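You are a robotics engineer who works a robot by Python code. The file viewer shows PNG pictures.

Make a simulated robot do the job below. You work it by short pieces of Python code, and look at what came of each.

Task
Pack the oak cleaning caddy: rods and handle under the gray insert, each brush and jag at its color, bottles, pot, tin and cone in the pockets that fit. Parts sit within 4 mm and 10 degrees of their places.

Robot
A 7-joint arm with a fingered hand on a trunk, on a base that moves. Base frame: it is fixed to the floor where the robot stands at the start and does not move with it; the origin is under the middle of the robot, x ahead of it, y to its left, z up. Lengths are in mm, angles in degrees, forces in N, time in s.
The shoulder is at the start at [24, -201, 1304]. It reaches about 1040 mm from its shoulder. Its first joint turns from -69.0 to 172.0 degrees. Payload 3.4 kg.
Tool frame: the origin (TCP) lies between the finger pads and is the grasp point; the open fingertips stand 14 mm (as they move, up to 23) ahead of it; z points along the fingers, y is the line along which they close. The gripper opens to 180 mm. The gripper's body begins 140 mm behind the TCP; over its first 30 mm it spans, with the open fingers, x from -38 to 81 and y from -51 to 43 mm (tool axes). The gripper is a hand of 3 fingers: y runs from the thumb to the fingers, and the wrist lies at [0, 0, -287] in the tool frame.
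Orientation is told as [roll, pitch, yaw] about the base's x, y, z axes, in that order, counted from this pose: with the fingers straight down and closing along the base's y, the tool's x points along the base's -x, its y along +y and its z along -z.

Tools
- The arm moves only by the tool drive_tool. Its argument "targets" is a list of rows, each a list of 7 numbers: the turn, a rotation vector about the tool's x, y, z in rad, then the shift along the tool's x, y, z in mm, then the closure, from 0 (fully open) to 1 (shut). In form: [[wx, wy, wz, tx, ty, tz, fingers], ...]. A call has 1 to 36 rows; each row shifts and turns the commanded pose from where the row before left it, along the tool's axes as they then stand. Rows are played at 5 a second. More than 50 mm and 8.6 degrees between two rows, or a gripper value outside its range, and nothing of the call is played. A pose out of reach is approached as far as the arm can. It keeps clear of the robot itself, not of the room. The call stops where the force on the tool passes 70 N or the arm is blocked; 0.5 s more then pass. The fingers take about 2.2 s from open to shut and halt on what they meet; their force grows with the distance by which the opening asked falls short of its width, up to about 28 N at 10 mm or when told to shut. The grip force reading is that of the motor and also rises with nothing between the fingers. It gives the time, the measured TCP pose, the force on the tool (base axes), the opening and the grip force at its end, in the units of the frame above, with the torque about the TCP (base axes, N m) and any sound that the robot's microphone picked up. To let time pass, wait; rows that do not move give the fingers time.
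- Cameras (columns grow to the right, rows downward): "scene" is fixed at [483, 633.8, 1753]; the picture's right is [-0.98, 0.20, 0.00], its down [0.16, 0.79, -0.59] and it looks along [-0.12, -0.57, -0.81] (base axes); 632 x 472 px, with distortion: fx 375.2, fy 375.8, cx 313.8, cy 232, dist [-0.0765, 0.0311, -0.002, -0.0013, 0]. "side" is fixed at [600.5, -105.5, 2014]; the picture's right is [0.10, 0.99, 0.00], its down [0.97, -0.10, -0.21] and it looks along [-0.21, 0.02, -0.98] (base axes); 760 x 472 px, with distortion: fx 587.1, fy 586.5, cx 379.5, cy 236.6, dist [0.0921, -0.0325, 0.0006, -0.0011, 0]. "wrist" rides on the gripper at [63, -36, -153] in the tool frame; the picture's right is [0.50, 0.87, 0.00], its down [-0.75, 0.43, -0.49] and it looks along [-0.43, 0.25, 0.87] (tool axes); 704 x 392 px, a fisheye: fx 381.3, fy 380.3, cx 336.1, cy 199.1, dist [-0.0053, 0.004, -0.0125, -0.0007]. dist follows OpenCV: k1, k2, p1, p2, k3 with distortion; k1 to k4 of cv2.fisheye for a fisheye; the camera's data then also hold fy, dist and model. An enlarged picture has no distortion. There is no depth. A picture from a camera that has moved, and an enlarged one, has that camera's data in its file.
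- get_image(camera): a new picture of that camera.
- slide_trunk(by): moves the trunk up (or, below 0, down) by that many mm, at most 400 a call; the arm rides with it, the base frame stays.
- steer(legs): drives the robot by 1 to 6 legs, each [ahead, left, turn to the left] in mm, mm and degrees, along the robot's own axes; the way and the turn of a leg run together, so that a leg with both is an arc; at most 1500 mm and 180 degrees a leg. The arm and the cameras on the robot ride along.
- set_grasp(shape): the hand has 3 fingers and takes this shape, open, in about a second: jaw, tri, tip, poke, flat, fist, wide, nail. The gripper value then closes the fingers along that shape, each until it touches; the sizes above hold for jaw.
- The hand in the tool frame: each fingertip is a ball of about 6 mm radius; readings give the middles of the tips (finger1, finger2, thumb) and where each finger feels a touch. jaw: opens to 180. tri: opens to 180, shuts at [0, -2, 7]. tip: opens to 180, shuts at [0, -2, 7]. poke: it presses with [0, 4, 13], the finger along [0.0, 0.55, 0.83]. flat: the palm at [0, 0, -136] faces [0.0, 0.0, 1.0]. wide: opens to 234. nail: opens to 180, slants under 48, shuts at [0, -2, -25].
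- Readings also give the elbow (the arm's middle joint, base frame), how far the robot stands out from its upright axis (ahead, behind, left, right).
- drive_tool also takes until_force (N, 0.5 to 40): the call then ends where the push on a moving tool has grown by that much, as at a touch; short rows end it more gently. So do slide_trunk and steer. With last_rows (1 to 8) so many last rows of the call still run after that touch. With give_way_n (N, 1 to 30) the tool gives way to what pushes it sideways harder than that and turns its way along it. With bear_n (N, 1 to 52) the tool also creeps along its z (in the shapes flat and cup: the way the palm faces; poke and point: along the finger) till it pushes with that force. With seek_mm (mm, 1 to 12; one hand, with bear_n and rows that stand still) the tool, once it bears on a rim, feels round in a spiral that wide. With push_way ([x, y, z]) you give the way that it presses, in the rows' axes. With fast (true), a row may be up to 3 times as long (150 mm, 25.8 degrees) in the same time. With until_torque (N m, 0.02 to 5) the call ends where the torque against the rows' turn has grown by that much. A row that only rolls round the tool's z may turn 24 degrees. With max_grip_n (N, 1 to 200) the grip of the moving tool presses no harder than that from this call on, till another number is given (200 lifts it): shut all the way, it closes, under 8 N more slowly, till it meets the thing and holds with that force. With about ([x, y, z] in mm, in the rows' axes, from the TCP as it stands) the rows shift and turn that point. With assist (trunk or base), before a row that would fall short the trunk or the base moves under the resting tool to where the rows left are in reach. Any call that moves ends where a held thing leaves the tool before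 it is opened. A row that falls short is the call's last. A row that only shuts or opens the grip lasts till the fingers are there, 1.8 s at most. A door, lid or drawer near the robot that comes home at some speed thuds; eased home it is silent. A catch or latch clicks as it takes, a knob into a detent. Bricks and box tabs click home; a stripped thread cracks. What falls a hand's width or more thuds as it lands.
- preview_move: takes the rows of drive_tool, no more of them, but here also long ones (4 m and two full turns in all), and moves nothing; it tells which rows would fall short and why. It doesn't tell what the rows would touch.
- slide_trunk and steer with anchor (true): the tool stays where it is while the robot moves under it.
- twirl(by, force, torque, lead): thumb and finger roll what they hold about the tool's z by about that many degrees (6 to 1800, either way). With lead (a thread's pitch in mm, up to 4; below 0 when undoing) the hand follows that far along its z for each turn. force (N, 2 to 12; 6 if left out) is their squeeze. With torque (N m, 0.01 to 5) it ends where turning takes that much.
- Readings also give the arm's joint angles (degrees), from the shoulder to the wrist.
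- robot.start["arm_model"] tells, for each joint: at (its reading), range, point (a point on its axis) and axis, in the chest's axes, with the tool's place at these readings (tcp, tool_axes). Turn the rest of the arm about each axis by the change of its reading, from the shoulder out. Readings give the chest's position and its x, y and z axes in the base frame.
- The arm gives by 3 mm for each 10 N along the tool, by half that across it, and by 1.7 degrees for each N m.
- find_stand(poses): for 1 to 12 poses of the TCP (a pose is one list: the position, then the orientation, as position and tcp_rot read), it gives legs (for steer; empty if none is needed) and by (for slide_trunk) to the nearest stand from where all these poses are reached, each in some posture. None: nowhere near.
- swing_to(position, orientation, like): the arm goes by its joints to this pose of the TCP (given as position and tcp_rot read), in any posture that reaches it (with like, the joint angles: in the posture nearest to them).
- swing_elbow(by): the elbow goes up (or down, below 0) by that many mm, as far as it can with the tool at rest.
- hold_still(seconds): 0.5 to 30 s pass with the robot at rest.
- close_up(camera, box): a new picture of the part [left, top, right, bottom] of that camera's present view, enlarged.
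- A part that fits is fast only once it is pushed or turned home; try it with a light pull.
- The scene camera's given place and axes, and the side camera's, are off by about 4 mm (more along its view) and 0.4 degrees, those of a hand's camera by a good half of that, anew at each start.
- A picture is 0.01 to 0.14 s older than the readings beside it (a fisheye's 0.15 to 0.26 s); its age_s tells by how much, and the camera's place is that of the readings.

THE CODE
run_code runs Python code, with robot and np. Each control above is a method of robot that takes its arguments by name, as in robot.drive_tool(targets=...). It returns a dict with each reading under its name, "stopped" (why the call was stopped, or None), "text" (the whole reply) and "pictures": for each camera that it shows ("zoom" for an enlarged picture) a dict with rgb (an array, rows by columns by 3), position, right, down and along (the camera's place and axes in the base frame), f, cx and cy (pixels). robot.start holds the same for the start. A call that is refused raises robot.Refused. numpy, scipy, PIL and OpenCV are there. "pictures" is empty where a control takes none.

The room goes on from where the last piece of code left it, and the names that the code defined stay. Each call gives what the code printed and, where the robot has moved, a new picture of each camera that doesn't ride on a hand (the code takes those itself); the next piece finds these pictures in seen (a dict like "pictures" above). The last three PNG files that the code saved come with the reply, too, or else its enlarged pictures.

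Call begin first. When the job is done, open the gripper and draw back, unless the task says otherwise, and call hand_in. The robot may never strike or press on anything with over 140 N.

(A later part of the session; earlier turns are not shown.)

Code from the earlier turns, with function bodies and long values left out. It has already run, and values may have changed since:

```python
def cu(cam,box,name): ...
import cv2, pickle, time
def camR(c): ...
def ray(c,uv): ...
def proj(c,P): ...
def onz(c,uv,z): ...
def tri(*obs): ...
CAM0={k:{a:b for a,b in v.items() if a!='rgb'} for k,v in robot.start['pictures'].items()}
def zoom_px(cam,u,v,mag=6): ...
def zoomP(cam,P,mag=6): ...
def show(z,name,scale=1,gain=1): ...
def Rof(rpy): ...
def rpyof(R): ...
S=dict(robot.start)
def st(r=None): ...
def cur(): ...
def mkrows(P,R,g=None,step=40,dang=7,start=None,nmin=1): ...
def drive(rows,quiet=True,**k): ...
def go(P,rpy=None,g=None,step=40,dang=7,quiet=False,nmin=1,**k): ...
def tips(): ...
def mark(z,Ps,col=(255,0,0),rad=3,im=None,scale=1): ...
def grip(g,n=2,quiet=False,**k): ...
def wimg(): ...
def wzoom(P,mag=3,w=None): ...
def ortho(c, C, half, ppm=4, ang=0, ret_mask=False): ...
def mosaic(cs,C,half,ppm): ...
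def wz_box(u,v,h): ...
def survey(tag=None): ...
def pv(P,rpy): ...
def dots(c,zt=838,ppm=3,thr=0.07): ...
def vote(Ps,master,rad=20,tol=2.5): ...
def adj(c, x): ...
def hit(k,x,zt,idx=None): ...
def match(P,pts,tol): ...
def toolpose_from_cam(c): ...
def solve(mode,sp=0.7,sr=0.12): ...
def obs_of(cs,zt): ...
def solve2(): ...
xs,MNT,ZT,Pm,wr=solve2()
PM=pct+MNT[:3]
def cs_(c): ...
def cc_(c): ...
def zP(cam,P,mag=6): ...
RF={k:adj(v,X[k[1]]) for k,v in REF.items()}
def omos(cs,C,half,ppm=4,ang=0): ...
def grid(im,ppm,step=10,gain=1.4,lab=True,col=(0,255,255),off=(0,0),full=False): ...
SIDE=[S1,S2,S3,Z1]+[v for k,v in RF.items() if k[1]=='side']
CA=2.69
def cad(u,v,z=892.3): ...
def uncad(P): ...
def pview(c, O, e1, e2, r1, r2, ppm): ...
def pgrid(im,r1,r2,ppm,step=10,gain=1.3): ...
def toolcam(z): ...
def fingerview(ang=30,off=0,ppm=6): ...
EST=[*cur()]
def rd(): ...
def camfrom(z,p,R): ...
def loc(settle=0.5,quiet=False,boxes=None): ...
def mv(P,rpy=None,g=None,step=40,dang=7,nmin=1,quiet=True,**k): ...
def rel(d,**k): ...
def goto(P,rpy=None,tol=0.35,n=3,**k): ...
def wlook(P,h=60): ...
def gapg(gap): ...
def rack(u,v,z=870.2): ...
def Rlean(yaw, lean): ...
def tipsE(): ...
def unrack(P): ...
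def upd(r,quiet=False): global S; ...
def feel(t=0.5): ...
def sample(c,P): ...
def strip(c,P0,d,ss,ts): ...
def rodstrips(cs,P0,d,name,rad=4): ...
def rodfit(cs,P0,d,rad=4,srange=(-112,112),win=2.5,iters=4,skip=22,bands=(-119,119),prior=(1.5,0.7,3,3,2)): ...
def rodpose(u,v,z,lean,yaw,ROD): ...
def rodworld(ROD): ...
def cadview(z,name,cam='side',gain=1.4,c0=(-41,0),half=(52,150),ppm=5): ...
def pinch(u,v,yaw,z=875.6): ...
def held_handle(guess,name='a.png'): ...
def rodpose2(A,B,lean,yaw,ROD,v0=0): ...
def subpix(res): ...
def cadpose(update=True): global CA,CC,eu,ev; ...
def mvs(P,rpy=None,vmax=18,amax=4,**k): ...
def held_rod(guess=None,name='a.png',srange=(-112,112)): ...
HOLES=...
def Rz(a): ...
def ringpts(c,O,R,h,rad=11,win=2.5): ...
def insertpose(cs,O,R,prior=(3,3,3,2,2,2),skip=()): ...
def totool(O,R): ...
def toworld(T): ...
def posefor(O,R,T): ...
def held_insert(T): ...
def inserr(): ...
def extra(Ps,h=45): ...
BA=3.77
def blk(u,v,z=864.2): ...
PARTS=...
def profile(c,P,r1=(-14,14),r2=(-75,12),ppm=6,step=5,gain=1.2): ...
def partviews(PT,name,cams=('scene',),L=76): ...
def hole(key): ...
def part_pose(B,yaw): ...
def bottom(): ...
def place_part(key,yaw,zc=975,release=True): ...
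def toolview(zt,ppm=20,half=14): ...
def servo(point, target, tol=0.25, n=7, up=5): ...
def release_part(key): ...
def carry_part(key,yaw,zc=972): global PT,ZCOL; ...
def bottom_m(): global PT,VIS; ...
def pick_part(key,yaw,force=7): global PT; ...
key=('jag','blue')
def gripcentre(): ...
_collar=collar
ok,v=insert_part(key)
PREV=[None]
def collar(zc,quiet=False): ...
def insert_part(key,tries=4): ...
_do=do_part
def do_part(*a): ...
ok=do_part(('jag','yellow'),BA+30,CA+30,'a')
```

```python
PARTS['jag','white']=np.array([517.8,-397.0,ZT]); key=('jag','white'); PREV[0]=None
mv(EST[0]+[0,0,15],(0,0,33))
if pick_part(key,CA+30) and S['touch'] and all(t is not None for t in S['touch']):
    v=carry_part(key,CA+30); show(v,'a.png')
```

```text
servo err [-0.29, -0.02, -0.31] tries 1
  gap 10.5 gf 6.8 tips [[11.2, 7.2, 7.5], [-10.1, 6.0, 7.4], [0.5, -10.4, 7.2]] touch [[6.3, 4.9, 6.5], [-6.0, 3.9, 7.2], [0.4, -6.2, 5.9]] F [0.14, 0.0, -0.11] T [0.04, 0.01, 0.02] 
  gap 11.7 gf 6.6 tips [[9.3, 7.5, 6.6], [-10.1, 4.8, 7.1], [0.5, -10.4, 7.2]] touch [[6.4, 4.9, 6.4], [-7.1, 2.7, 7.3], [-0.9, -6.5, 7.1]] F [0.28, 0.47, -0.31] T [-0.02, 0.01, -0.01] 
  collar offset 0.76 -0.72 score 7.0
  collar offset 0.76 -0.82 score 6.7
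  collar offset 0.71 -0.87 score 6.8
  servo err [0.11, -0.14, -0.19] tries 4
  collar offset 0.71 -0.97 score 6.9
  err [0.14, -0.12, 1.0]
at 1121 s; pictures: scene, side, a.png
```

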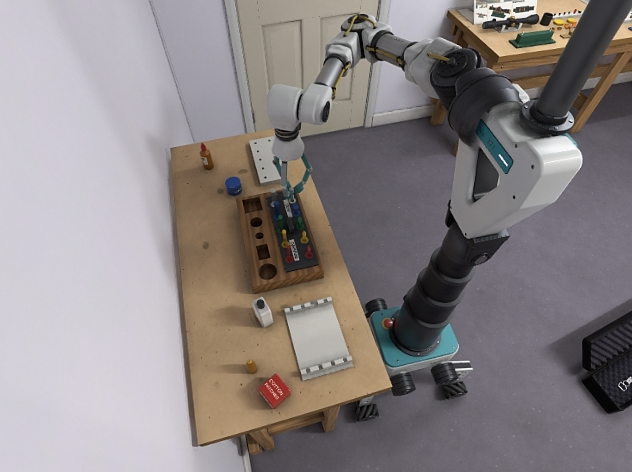

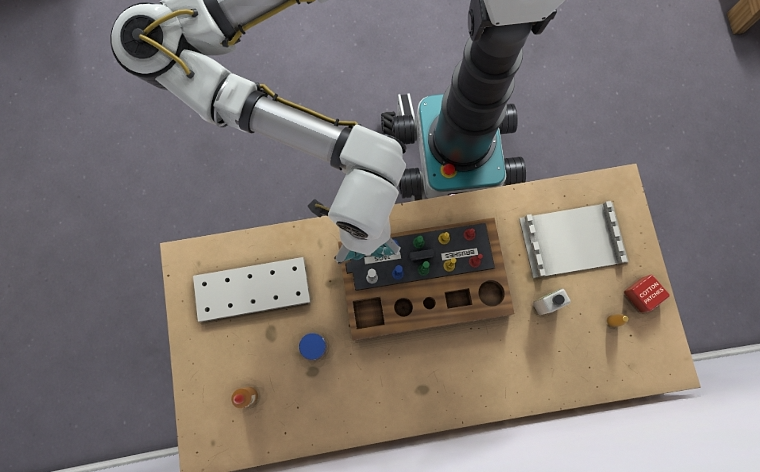

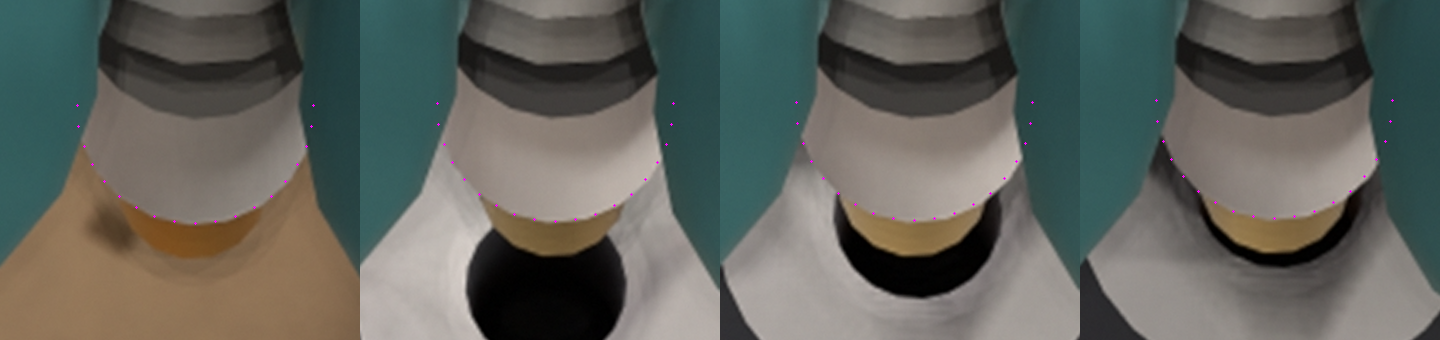

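```python
ok,v=insert_part(key); print(ok)
if ok:
    release_part(key); grip(gapg(150),3,True)
    mv((330,-20,1060),(0,0,-27)); loc()
    ims=[profile(wlook(hole(k)+[0,0,30],40),hole(k)) for k in HOLES]; show(np.hstack(ims),'a.png')
    mv((520,-330,1060),(0,0,-30)); loc()
    OIL=np.array([639.,-356.1,ZT]); POT=np.array([561.9,-229.3,ZT])
    cs=[wlook(OIL+[0,0,50],70),wlook(POT+[0,0,20],60)]
    ims=[profile(c,P,r1=(-30,30),r2=(-115,25),ppm=5) for c,P in [(cs[0],OIL),(RF['oil','scene'],OIL),(cs[1],POT),(RF['gre','scene'],POT)]]; show(np.hstack(ims),'b.png')
    show(np.hstack([grid(omos(SIDE,P,30,8),8,5,gain=1) for P in (OIL+[0,0,105],OIL+[0,0,66],POT+[0,0,39])]),'c.png')
```

```text
servo err [-0.28, 0.09, 0.03] tries 1
STOPPED stopped in row 13: the force on the tool changed by as much as was asked; the commanded pose now lies on the row's line, as far along as the tool got
  gap 11.8 gf 7.1 tips [[9.9, 5.9, 6.0], [-9.5, 5.7, 6.1], [0.5, -10.4, 7.2]] touch [[6.9, 4.3, 6.8], [-6.9, 3.1, 7.2], [-0.1, -6.5, 7.0]] F [-0.4, 0.11, 1.32] T [-0.04, -0.03, -0.01] 
  shank end from hole top [0.36, 0.3, -12.39]
True
  gap 30.4 gf 0.0 tips [[18.4, 10.4, 7.0], [-18.3, 11.1, 7.6], [0.4, -20.9, 7.3]] touch None F [-0.32, 0.05, 0.16] T [0.0, -0.03, 0.01] 
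loc [371.77, -77.74, 1019.52] [-0.01, 0.16, 12.11] dots 33 rms 0.08 corr [0.13, 0.49, 0.28]
loc [522.55, -328.51, 1061.44] [-0.22, 0.21, -29.91] dots 48 rms 0.07 corr [1.04, -0.31, -0.16]
at 1138 s; pictures: scene, side, a.png, b.png, c.png
```

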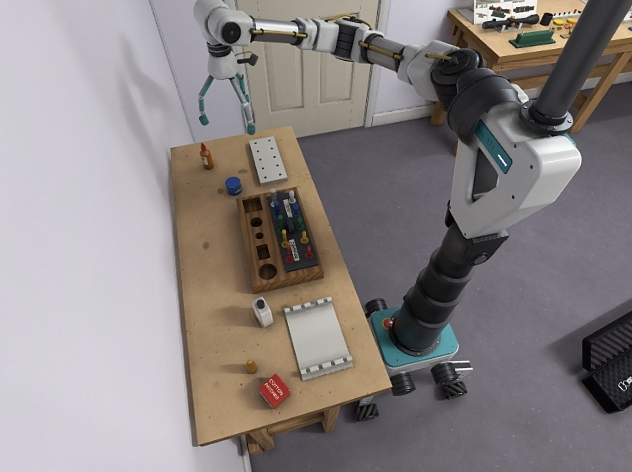

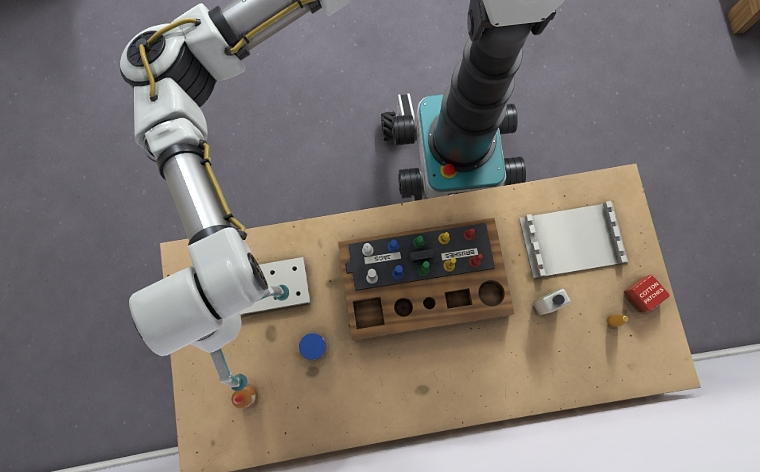

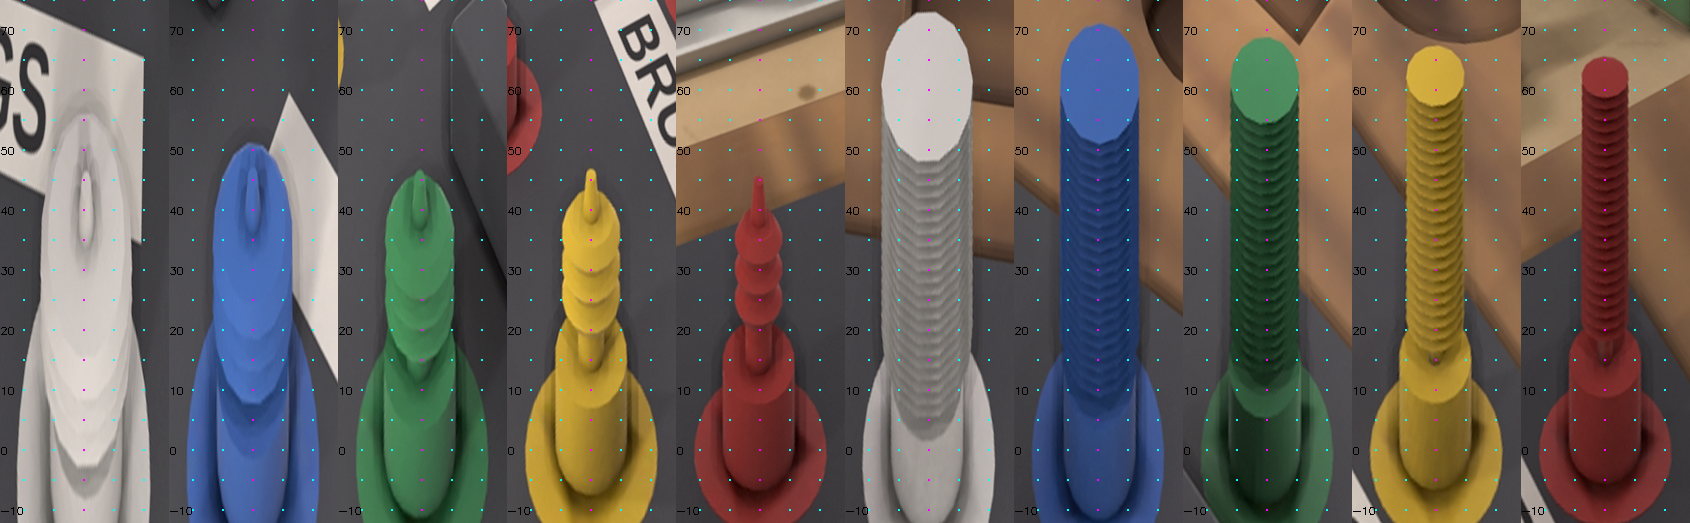

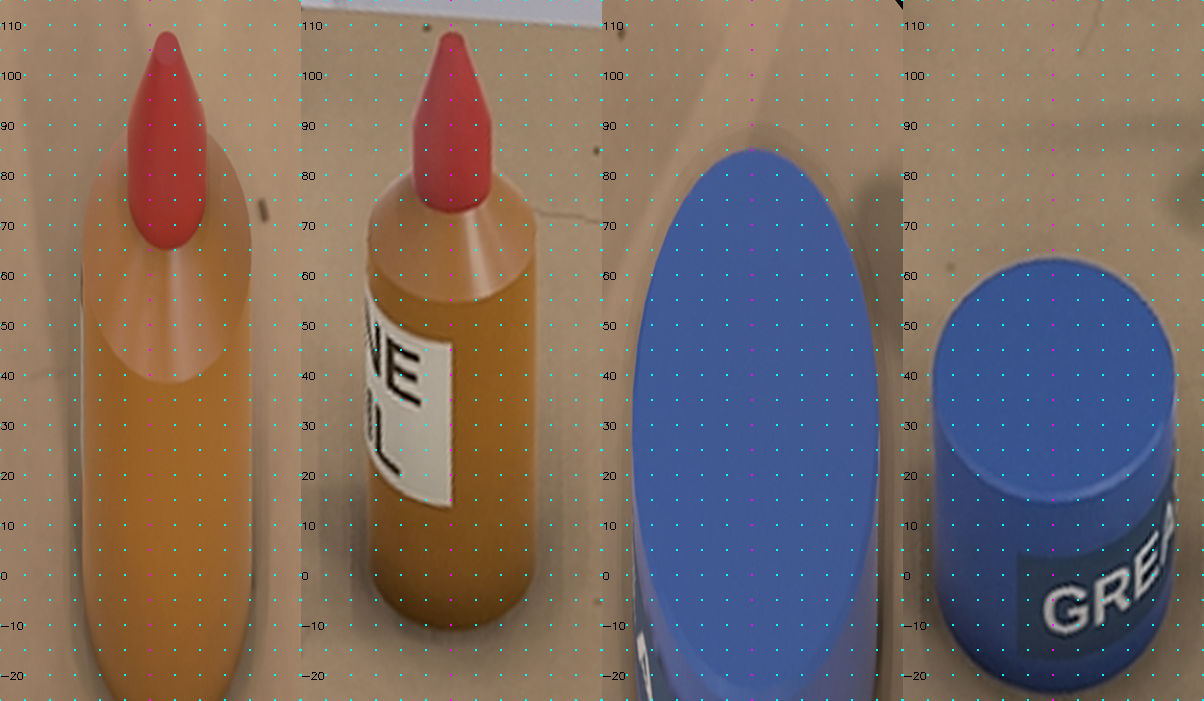

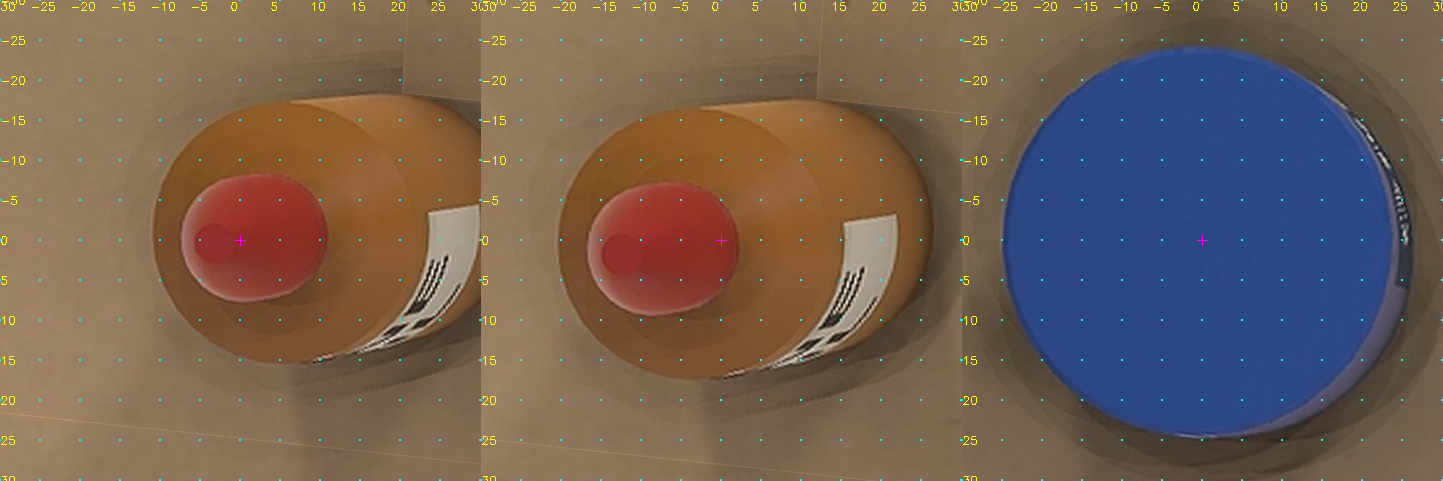

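```python
_mv=mv
def mv(P,rpy=None,**k):
    r=_mv(P,rpy,**k); d=np.linalg.norm(rd()[0]-np.array(P,float))
    if d>7 and not r['stopped']: print('FELL SHORT by %.0f'%d, r['text'].split('\n')[-1])
    return r
OIL=np.array([639.3,-359.4,ZT]); POT=np.array([562.1,-229.7,ZT])
CONE=np.array([571.8,350.8,ZT]); SOL=np.array([526.8,227.9,ZT]); TIN=np.array([519.,410,ZT])
mv((520,0,1060),(0,0,0)); mv((480,230,1030),(0,0,0)); loc(); c1=[wlook(CONE+[0,0,30],40),wlook(SOL+[0,0,45],75),wlook(TIN+[0,0,20],60)]
mv((440,370,1030),(0,0,-60)); loc(); c2=[wlook(CONE+[0,0,30],40),wlook(SOL+[0,0,45],75),wlook(TIN+[0,0,20],60)]
ims=[profile(c,CONE,r1=(-20,20),r2=(-75,25),ppm=7) for c in(c1[0],c2[0],RF['tin','scene'])]+[profile(c,SOL,r1=(-35,35),r2=(-110,30),ppm=5) for c in(c2[1],RF['sol','scene'])]
show(np.hstack(ims),'a.png')
show(np.hstack([grid(omos(c,TIN+[0,0,37],40,6.5),6.5,5,gain=1) for c in(SIDE,[c1[2]],[c2[2]])]),'b.png')
show(np.hstack([grid(omos(c,SOL+[0,0,h],40,6.5),6.5,5,gain=1) for c,h in((SIDE,92),([c1[1]],92),([c1[1]],76))]),'c.png'); print(c1[0]['position'],c2[0]['position'])
```

```text
loc [477.51, 227.66, 1030.37] [0.3, -0.02, -0.32] dots 35 rms 0.06 corr [0.35, -0.54, 0.74]
loc [439.99, 370.07, 1028.66] [-0.04, -0.51, -59.78] dots 50 rms 0.07 corr [0.15, -0.04, 0.07]
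[ 413.4  193.1 1185.6] [ 377.7  409.3 1183.5]
at 1146 s; pictures: scene, side, a.png, b.png, c.png
```

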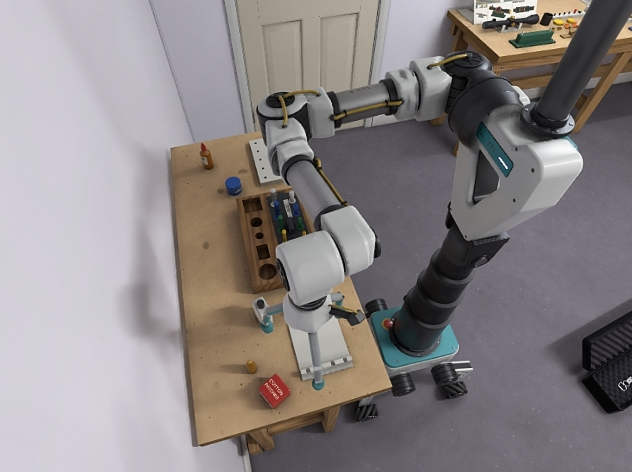

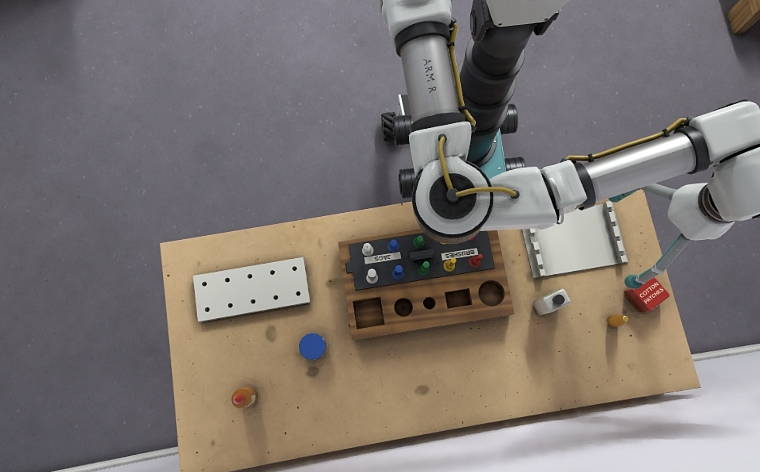

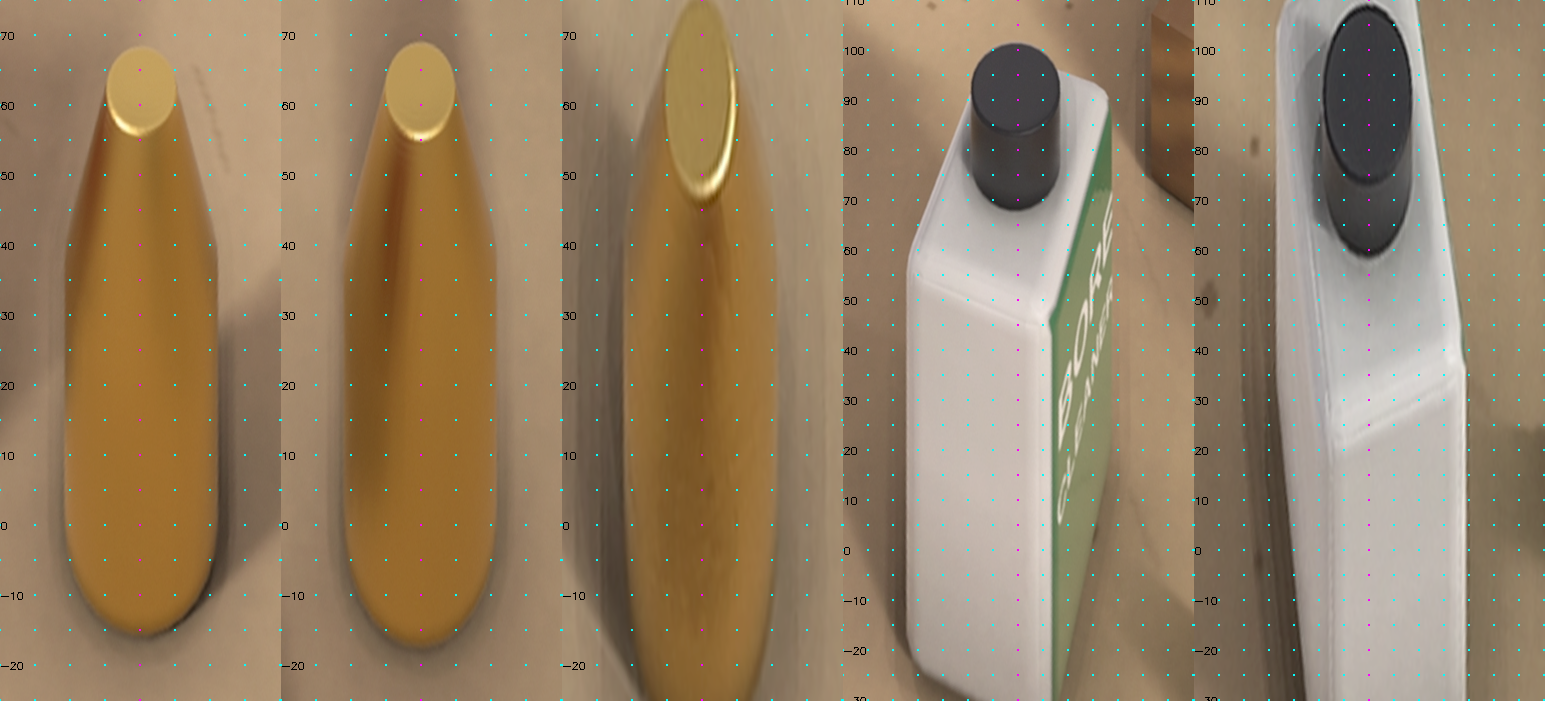

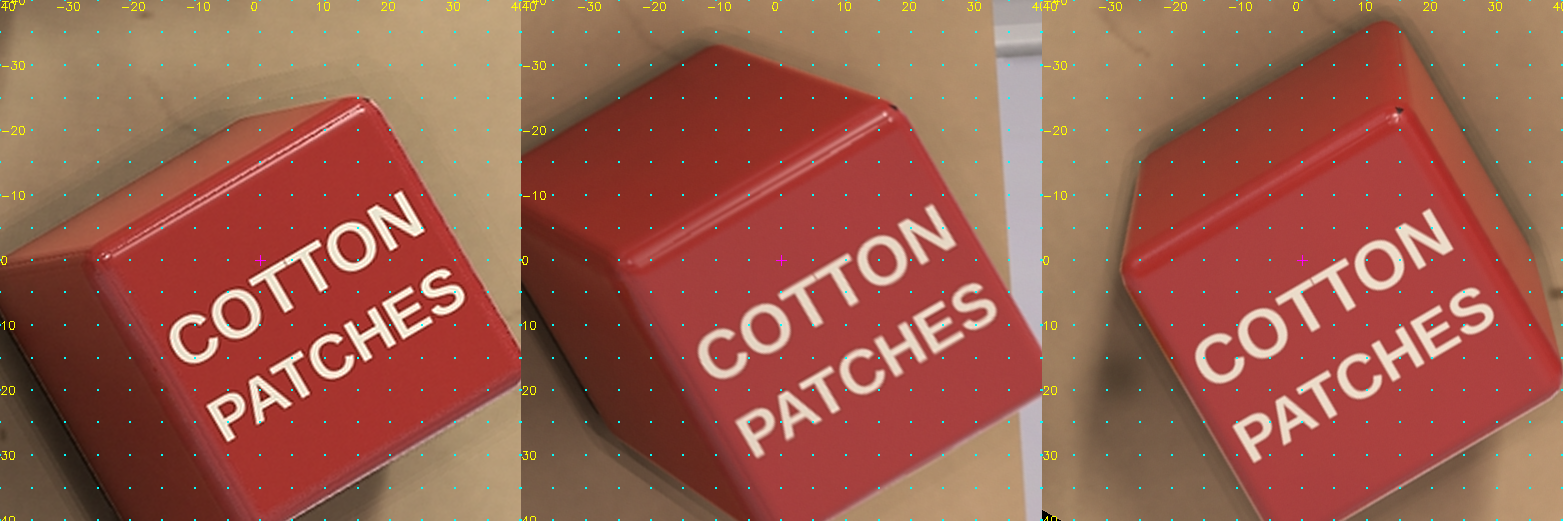

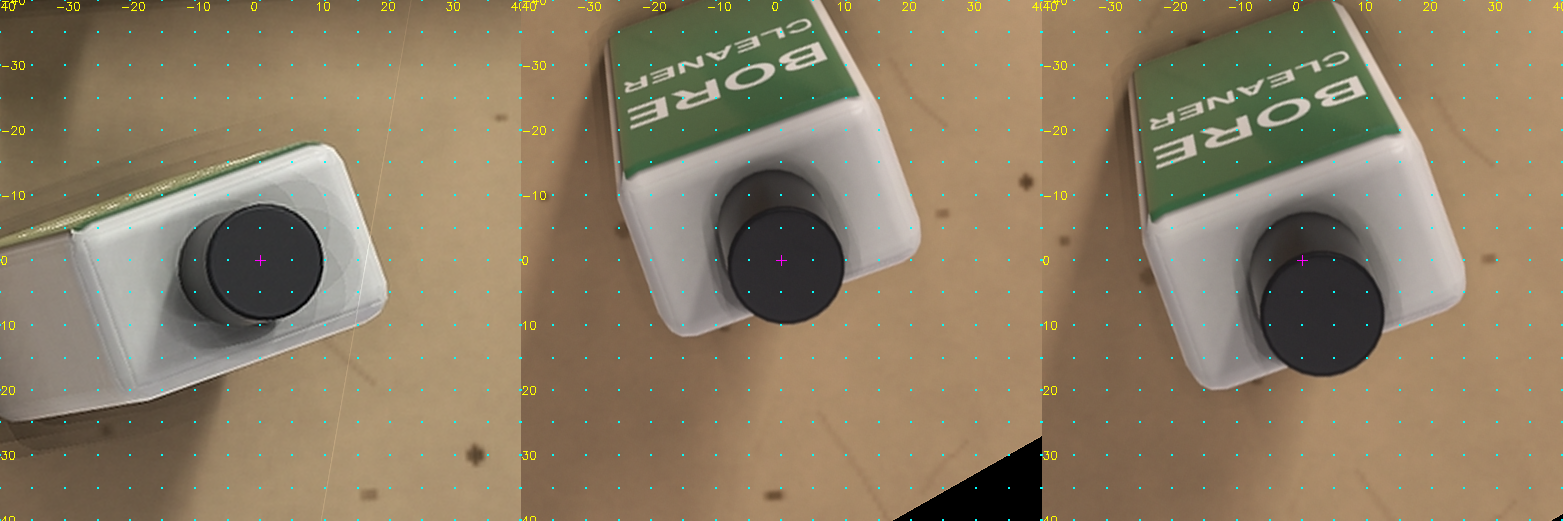

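```python
def pick_round(P,dia,h,top,yaw,force=10,extra=18):
    zg=ZT+h+6.8
    grip(gapg(dia+extra),3,True)
    mv([P[0],P[1],max(EST[0][2],ZT+top+45)],(0,0,yaw),step=45,dang=8); mv([P[0],P[1],ZT+top+22],(0,0,yaw),step=30); loc(quiet=True)
    r=mv([P[0],P[1],zg+2],(0,0,yaw),step=5,until_force=2.5)
    if r['stopped']: return False
    loc(quiet=True); servo(lambda:EST[0]+EST[1][:,2]*7,np.array([P[0],P[1],zg-7]),tol=0.5,n=4,up=3)
    grip(gapg(dia+6),3,True,max_grip_n=force); grip(1.0,5,True); feel(1); loc(0,True)
    global PT; PT=(EST[1].T@(np.array([P[0],P[1],ZT])-EST[0]),EST[1].T@np.array([0,0,1.])); PREV[0]=None
    return True
def arc(zc,rad,quiet=False,w0=2.5):
    c=camfrom(CAM0['wrist'],np.zeros(3),np.eye(3)); e2=np.array([PM[0],PM[1],0]); e2/=np.linalg.norm(e2); e1=np.array([-e2[1],e2[0],0])
    u,v=proj(c,np.array([0,0,zc])+e2*rad*0.4)[0]; z=toolcam(wz_box(u,v,max(33,2.4*(rad+5)))); hf=rad+8; ppm=12
    im=pview(z,[0,0,zc],e1,e2,(-hf,hf),(-hf,hf),ppm); f=cv2.GaussianBlur(im.astype(np.float32),(0,0),1.2)
    g0=gripcentre(); c0,w=((g0@e1,g0@e2),w0) if PREV[0] is None else (PREV[0],1.5)
    th=np.radians(np.arange(-80,81,2)); cs=np.arange(-w,w+.01,0.05); Aa,Bb=np.meshgrid(cs+c0[0],cs+c0[1]); sc=np.zeros_like(Aa)
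    tl=lambda q:(q[...,1]>q[...,0]*1.3)&(np.abs(q[...,1]-q[...,2])<0.14*q[...,1])
    for t in th:
        g=lambda r:cv2.remap(f,((Aa+r*np.sin(t)+hf)*ppm).astype(np.float32),((Bb+r*np.cos(t)+hf)*ppm).astype(np.float32),cv2.INTER_LINEAR)
        i_,o_=g(rad-0.25),g(rad+0.25); sc+=np.sqrt(np.minimum(np.linalg.norm(i_-o_,axis=2),60))*~tl(i_)*~tl(o_)
    i,j=np.unravel_index(sc.argmax(),sc.shape); a,b=Aa[i,j],Bb[i,j]; PREV[0]=(a,b); vis=im.copy()
    for t in np.radians(np.arange(-90,91,10)): cv2.circle(vis,(int((a+rad*np.sin(t)+hf)*ppm),int((b+rad*np.cos(t)+hf)*ppm)),1,(255,0,255),-1)
    C=np.array([0,0,zc])+a*e1+b*e2; d=g0-C; d/=np.linalg.norm(d)
    if not quiet: print('  arc offset %.2f %.2f score %.1f grip %.2f %.2f'%(a,b,sc.max()/len(th),g0@e1,g0@e2))
    return (C,d),vis
def cylviews(PT,rad,L,cams=('scene',),ppm=6):
    B=EST[0]+EST[1]@PT[0]; a=EST[1]@PT[1]; cs=[wlook(B+a*L*0.3,max(55,rad*3.2))]+[zP(c,B+a*30,6) for c in cams]; ims=[]
    for c in cs:
        m=np.array(c['position'])-B; m-=a*(m@a); m/=np.linalg.norm(m); e=np.cross(a,m); r1,r2=(-rad-12,rad+12),(-L-10,int(rad*1.6)+8)
        im=pview(c,B,e,-a,r1,r2,ppm); im=(255*(im/255.)**(1/1.3)).astype(np.uint8).copy()
        for t in(-rad,0,rad): im[::6,int(round((t-r1[0])*ppm))]=(255,0,255) if t==0 else (0,255,255)
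        im[int(-r2[0]*ppm),::4]=(255,255,0); ims.append(im)
    return np.hstack(ims)
POCK=dict(tin=(50,-117),oil=(50,-50),cone=(50,0),sol=(50,56),pot=(50,120))
ok=pick_round(CONE,22,31.5,62,CA-30)
if ok:
    ZB=PT[0][2]; print(PT); _,v0=arc(ZB,11)
    rel((0,0,6),step=2); feel(); mvs(EST[0]+[0,0,120],vmax=20)
    H=cad(*POCK['cone']); mvs(EST[0]+(H+[0,0,80]-bottom()),vmax=30); mvs(EST[0]+(H+[0,0,10]-bottom()),vmax=16); loc(); PT,v1=arc(ZB,11); print((bottom()-H).round(2))
    show(np.hstack([v0,v1]),'a.png'); show(cylviews(PT,11,62),'b.png')
```

```text
servo err [0.23, -0.78, 0.06] tries 3
  gap 18.3 gf 10.6 tips [[11.9, 8.7, 6.6], [-13.2, 7.7, 7.5], [-0.3, -13.0, 6.3]] touch [[10.1, 6.2, 6.8], [-8.7, 5.5, 6.9], [-0.2, -10.5, 5.9]] F [0.09, -0.2, 0.18] T [-0.03, -0.01, -0.01] 
(array([ 0.4,  0.5, 37.9]), array([ 0.,  0., -1.]))
  arc offset 0.24 -0.70 score 5.2 grip 0.99 -0.95
  gap 18.1 gf 10.5 tips [[11.9, 8.7, 6.6], [-13.2, 7.7, 7.5], [-0.3, -13.0, 6.3]] touch [[10.0, 5.4, 7.3], [-9.2, 6.2, 6.7], [0.2, -10.2, 6.0]] F [0.12, -0.37, -1.64] T [-0.01, 0.03, 0.05] 
loc [505.86, -2.54, 939.93] [-0.13, 0.04, -27.09] dots 27 rms 0.05 corr [-0.07, 0.22, 0.04]
  arc offset 0.74 -0.80 score 5.3 grip 0.43 -0.07
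[ 1.1 -0.4  9.7]
at 1176 s; pictures: scene, side, a.png, b.png
```

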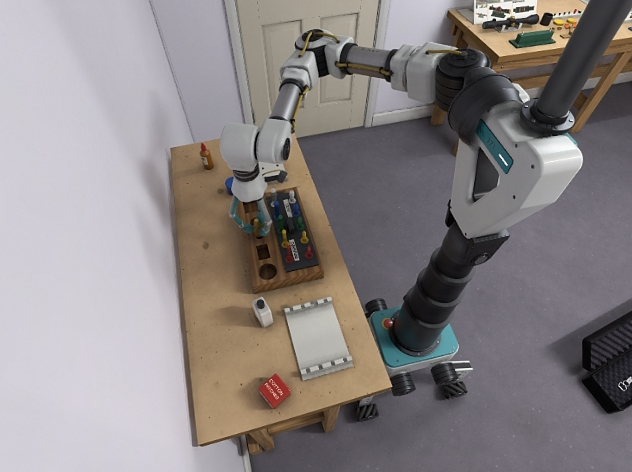

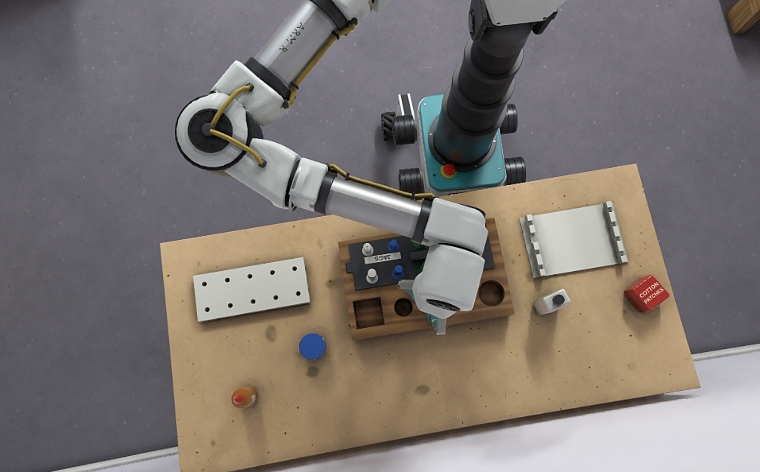

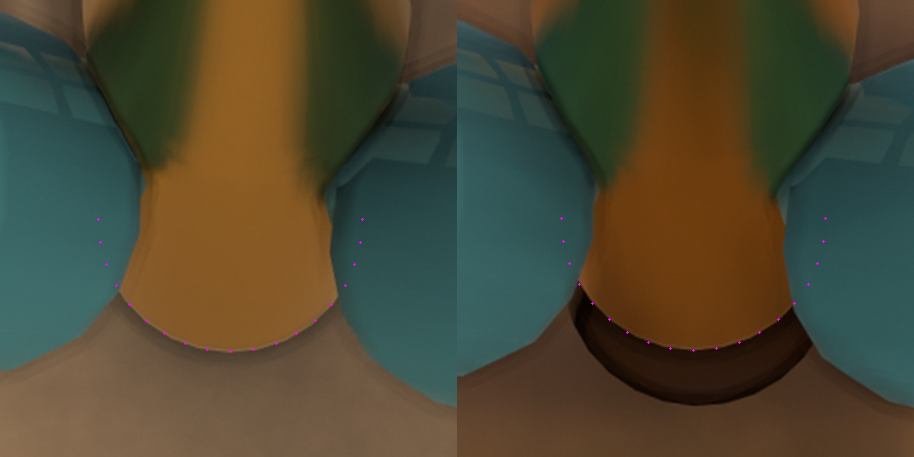

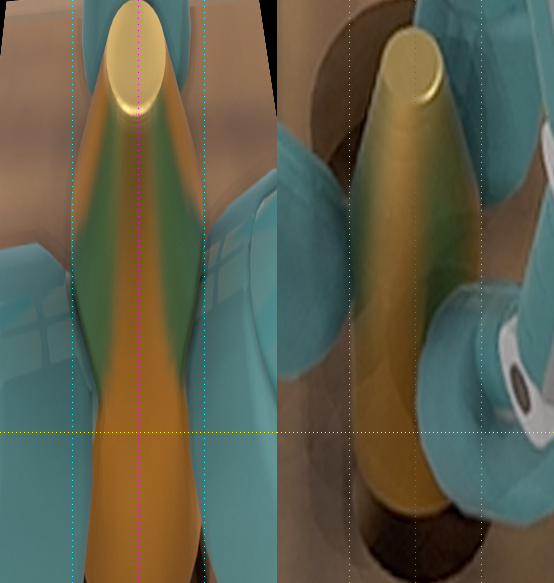

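```python
def insert_round(name,rad,uf=2.8):
    H=cad(*POCK[name])
    def bm():
        global PT,VIS
        PT,VIS=arc(ZB,rad,True); return bottom()
    mv(EST[0]+(H+[0,0,4]-bottom()),step=4); loc(quiet=True)
    for k in range(3):
        e=servo(bm,H+[0,0,2],tol=0.4,n=6,up=4)
        if np.linalg.norm(e[:2])>0.8: continue
        r=rel((0,0,-25),step=1.5,until_force=uf); feel(); loc(0,True); e=bottom()-H; print('  base from pocket top',e.round(2).tolist())
        if e[2]<-3: return e[2]<-19
        rel((0,0,5),step=2); loc(quiet=True)
    return False
def release_round(dia,up=45):
    grip(gapg(dia+4),3,True); grip(gapg(dia+13),2,True); feel(); rel((0,0,up),step=8); rel((0,0,max(5,1040-EST[0][2])),step=30)
ok=insert_round('cone',11); print(ok); show(cylviews(PT,11,62),'b.png')
if ok: release_round(22)
```

```text
servo err [0.26, -0.38, 0.57] tries 5
STOPPED stopped in row 17: the force on the tool changed by as much as was asked; the commanded pose now lies on the row's line, as far along as the tool got
  gap 16.8 gf 10.1 tips [[13.0, 6.9, 6.8], [-11.9, 6.9, 7.3], [-0.2, -14.3, 6.7]] touch [[9.8, 5.7, 6.2], [-8.5, 5.5, 7.1], [-0.3, -10.5, 7.6]] F [0.03, 0.02, -1.01] T [-0.03, 0.0, -0.02] 
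  base from pocket top [0.48, -0.19, -19.29]
True
  gap 35.3 gf 0.0 tips [[20.9, 12.6, 7.2], [-20.5, 12.6, 7.8], [-0.1, -23.9, 6.8]] touch None F [-0.1, 0.09, 0.1] T [0.03, 0.01, -0.01]
at 1197 s; pictures: scene, side, b.png
```

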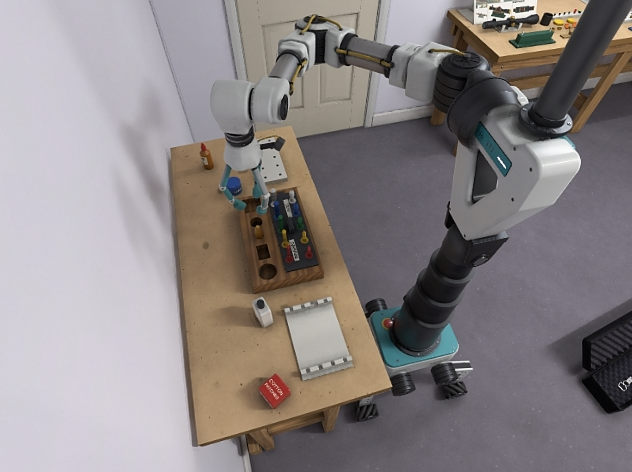

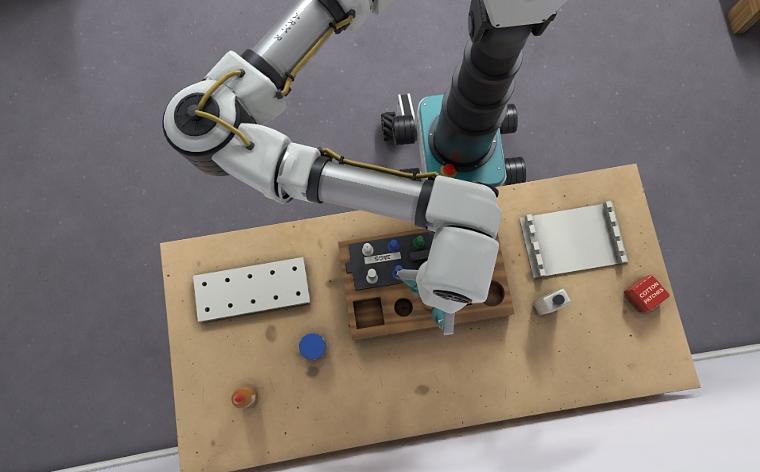

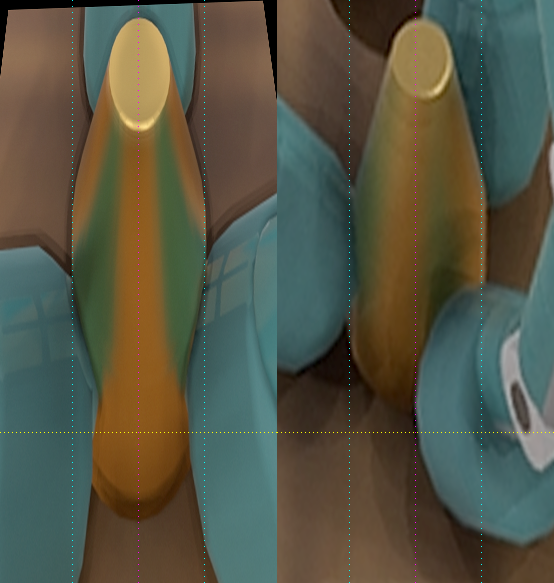

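```python
ok=pick_round(POT,48,30.5,38,CA-30,force=12)
if ok:
    ZB=PT[0][2]; print(PT); _,v0=arc(ZB,24)
    rel((0,0,6),step=2); feel(); mvs(EST[0]+[0,0,125],vmax=20)
    H=cad(*POCK['pot']); mvs(EST[0]+(H+[0,0,85]-bottom()),vmax=30); mvs(EST[0]+(H+[0,0,10]-bottom()),vmax=16); loc(); PT,v1=arc(ZB,24); print((bottom()-H).round(2))
    show(np.hstack([v0,v1]),'a.png'); show(cylviews(PT,24,38),'b.png')
```

```text
servo err [-0.09, 0.01, 0.21] tries 3
  gap 45.0 gf 12.0 tips [[23.6, 14.1, 6.8], [-24.1, 14.4, 6.5], [0.0, -27.0, 5.5]] touch [[21.3, 11.9, 5.6], [-21.8, 12.9, 5.9], [0.0, -23.5, 6.1]] F [-0.18, -0.07, -0.29] T [-0.02, 0.03, 0.01] 
(array([-0. ,  0.1, 37.3]), array([ 0.,  0., -1.]))
  arc offset 0.50 -0.79 score 5.0 grip 0.30 -0.54
  gap 45.0 gf 12.2 tips [[23.6, 14.1, 6.8], [-24.1, 14.4, 6.5], [0.0, -27.0, 5.5]] touch [[21.0, 12.6, 5.6], [-21.5, 12.1, 5.8], [0.2, -23.1, 5.1]] F [-0.26, 0.0, -0.69] T [0.01, 0.0, -0.05] 
loc [499.51, 118.81, 940.03] [0.45, 0.05, -26.64] dots 31 rms 0.06 corr [-0.19, 0.12, 0.12]
  arc offset 0.10 -0.49 score 6.2 grip -0.28 0.20
[ 0.9  0.8 10.5]
at 1224 s; pictures: scene, side, a.png, b.png
```

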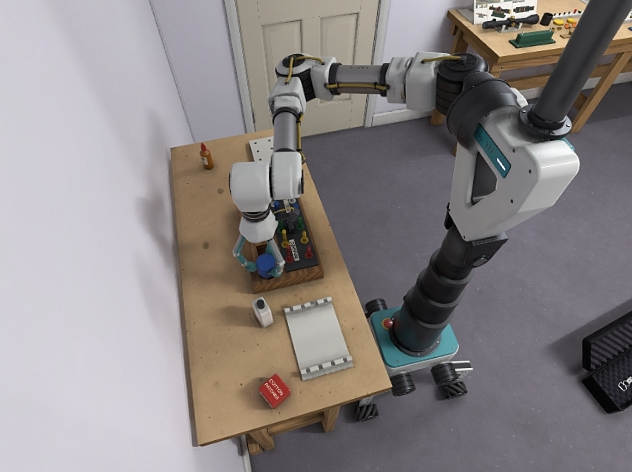

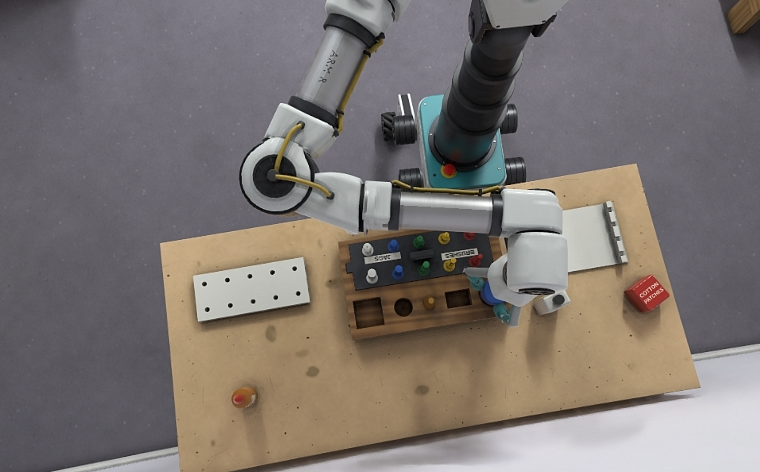

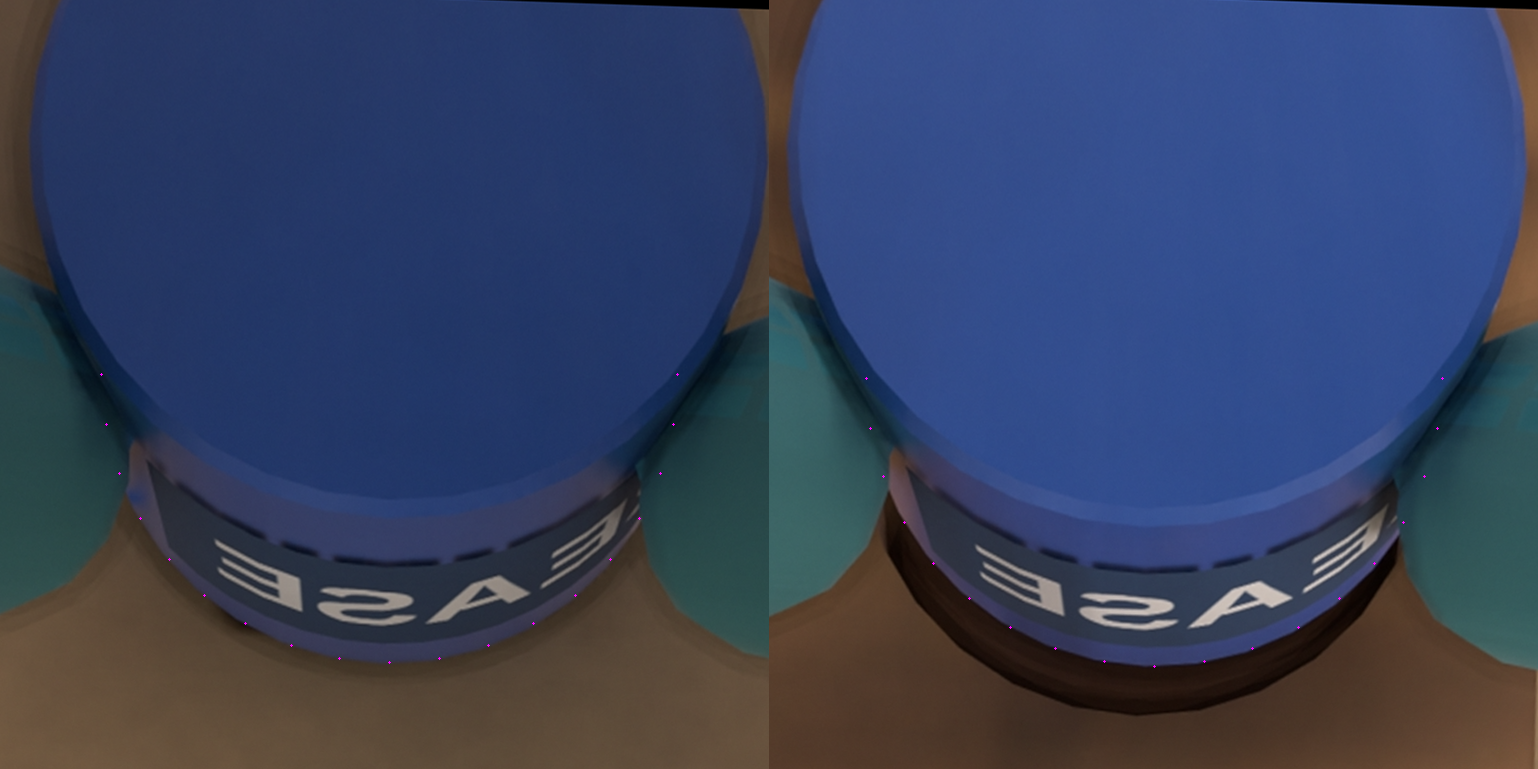

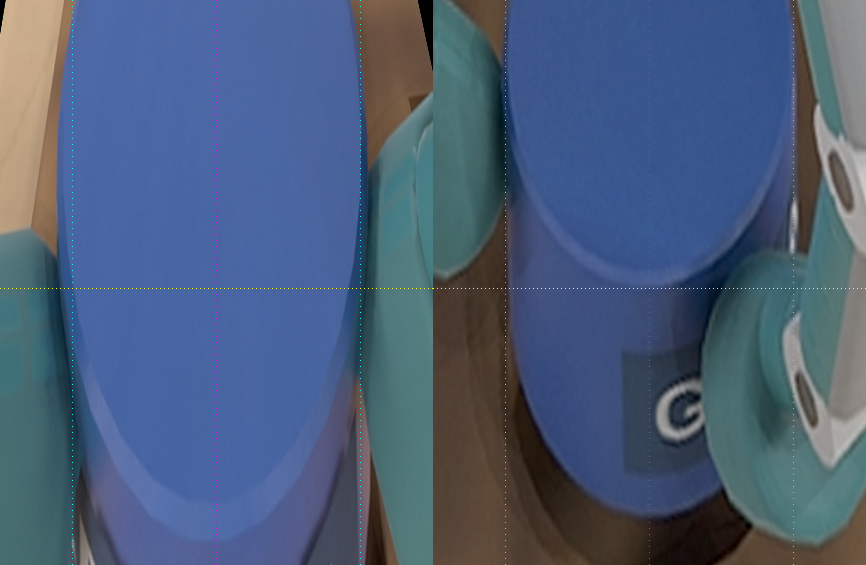

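```python
PREV[0]=(0.1,-0.2); ok=insert_round('pot',23.7); print(ok); show(cylviews(PT,24,38),'b.png')
if ok:
    release_round(48,25); grip(gapg(120),3,True)
    TIN=np.array([527.5,416.3,ZT]); TA=30.
    mv((470,330,1030),(0,0,0)); loc(); ca=wlook(TIN+[0,0,30],60)
    mv((500,420,1030),(0,0,-90)); loc(); cb=wlook(TIN+[0,0,30],60)
    show(np.hstack([grid(omos(c,TIN+[0,0,42],35,7,TA),7,5,gain=1) for c in(SIDE,[ca],[cb])]),'a.png'); print(ca['position'],cb['position'])
```

```text
servo err [-0.25, 0.02, 0.62] tries 5
STOPPED stopped in row 17: the force on the tool changed by as much as was asked; the commanded pose now lies on the row's line, as far along as the tool got
  gap 44.9 gf 12.4 tips [[23.4, 13.6, 5.9], [-24.3, 13.5, 5.5], [0.3, -26.7, 6.9]] touch [[20.9, 11.2, 6.2], [-21.0, 11.0, 6.2], [0.8, -24.0, 5.9]] F [0.34, -0.04, 0.9] T [-0.06, 0.05, 0.0] 
  base from pocket top [-0.12, 0.65, -20.85]
True
  gap 61.5 gf 0.0 tips [[32.4, 17.2, 7.0], [-31.4, 17.5, 6.4], [-0.2, -36.7, 6.8]] touch None F [0.04, 0.08, 0.15] T [0.02, -0.03, -0.01] 
loc [471.89, 328.67, 1033.2] [-0.08, -0.11, -0.18] dots 28 rms 0.06 corr [-0.19, 0.09, 0.92]
loc [501.57, 420.85, 1028.86] [-0.08, 0.15, -90.11] dots 44 rms 0.07 corr [0.43, -0.78, 0.38]
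[ 407.6  294.9 1188.5] [ 467.8  484.4 1184.5]
at 1252 s; pictures: scene, side, b.png, a.png
```

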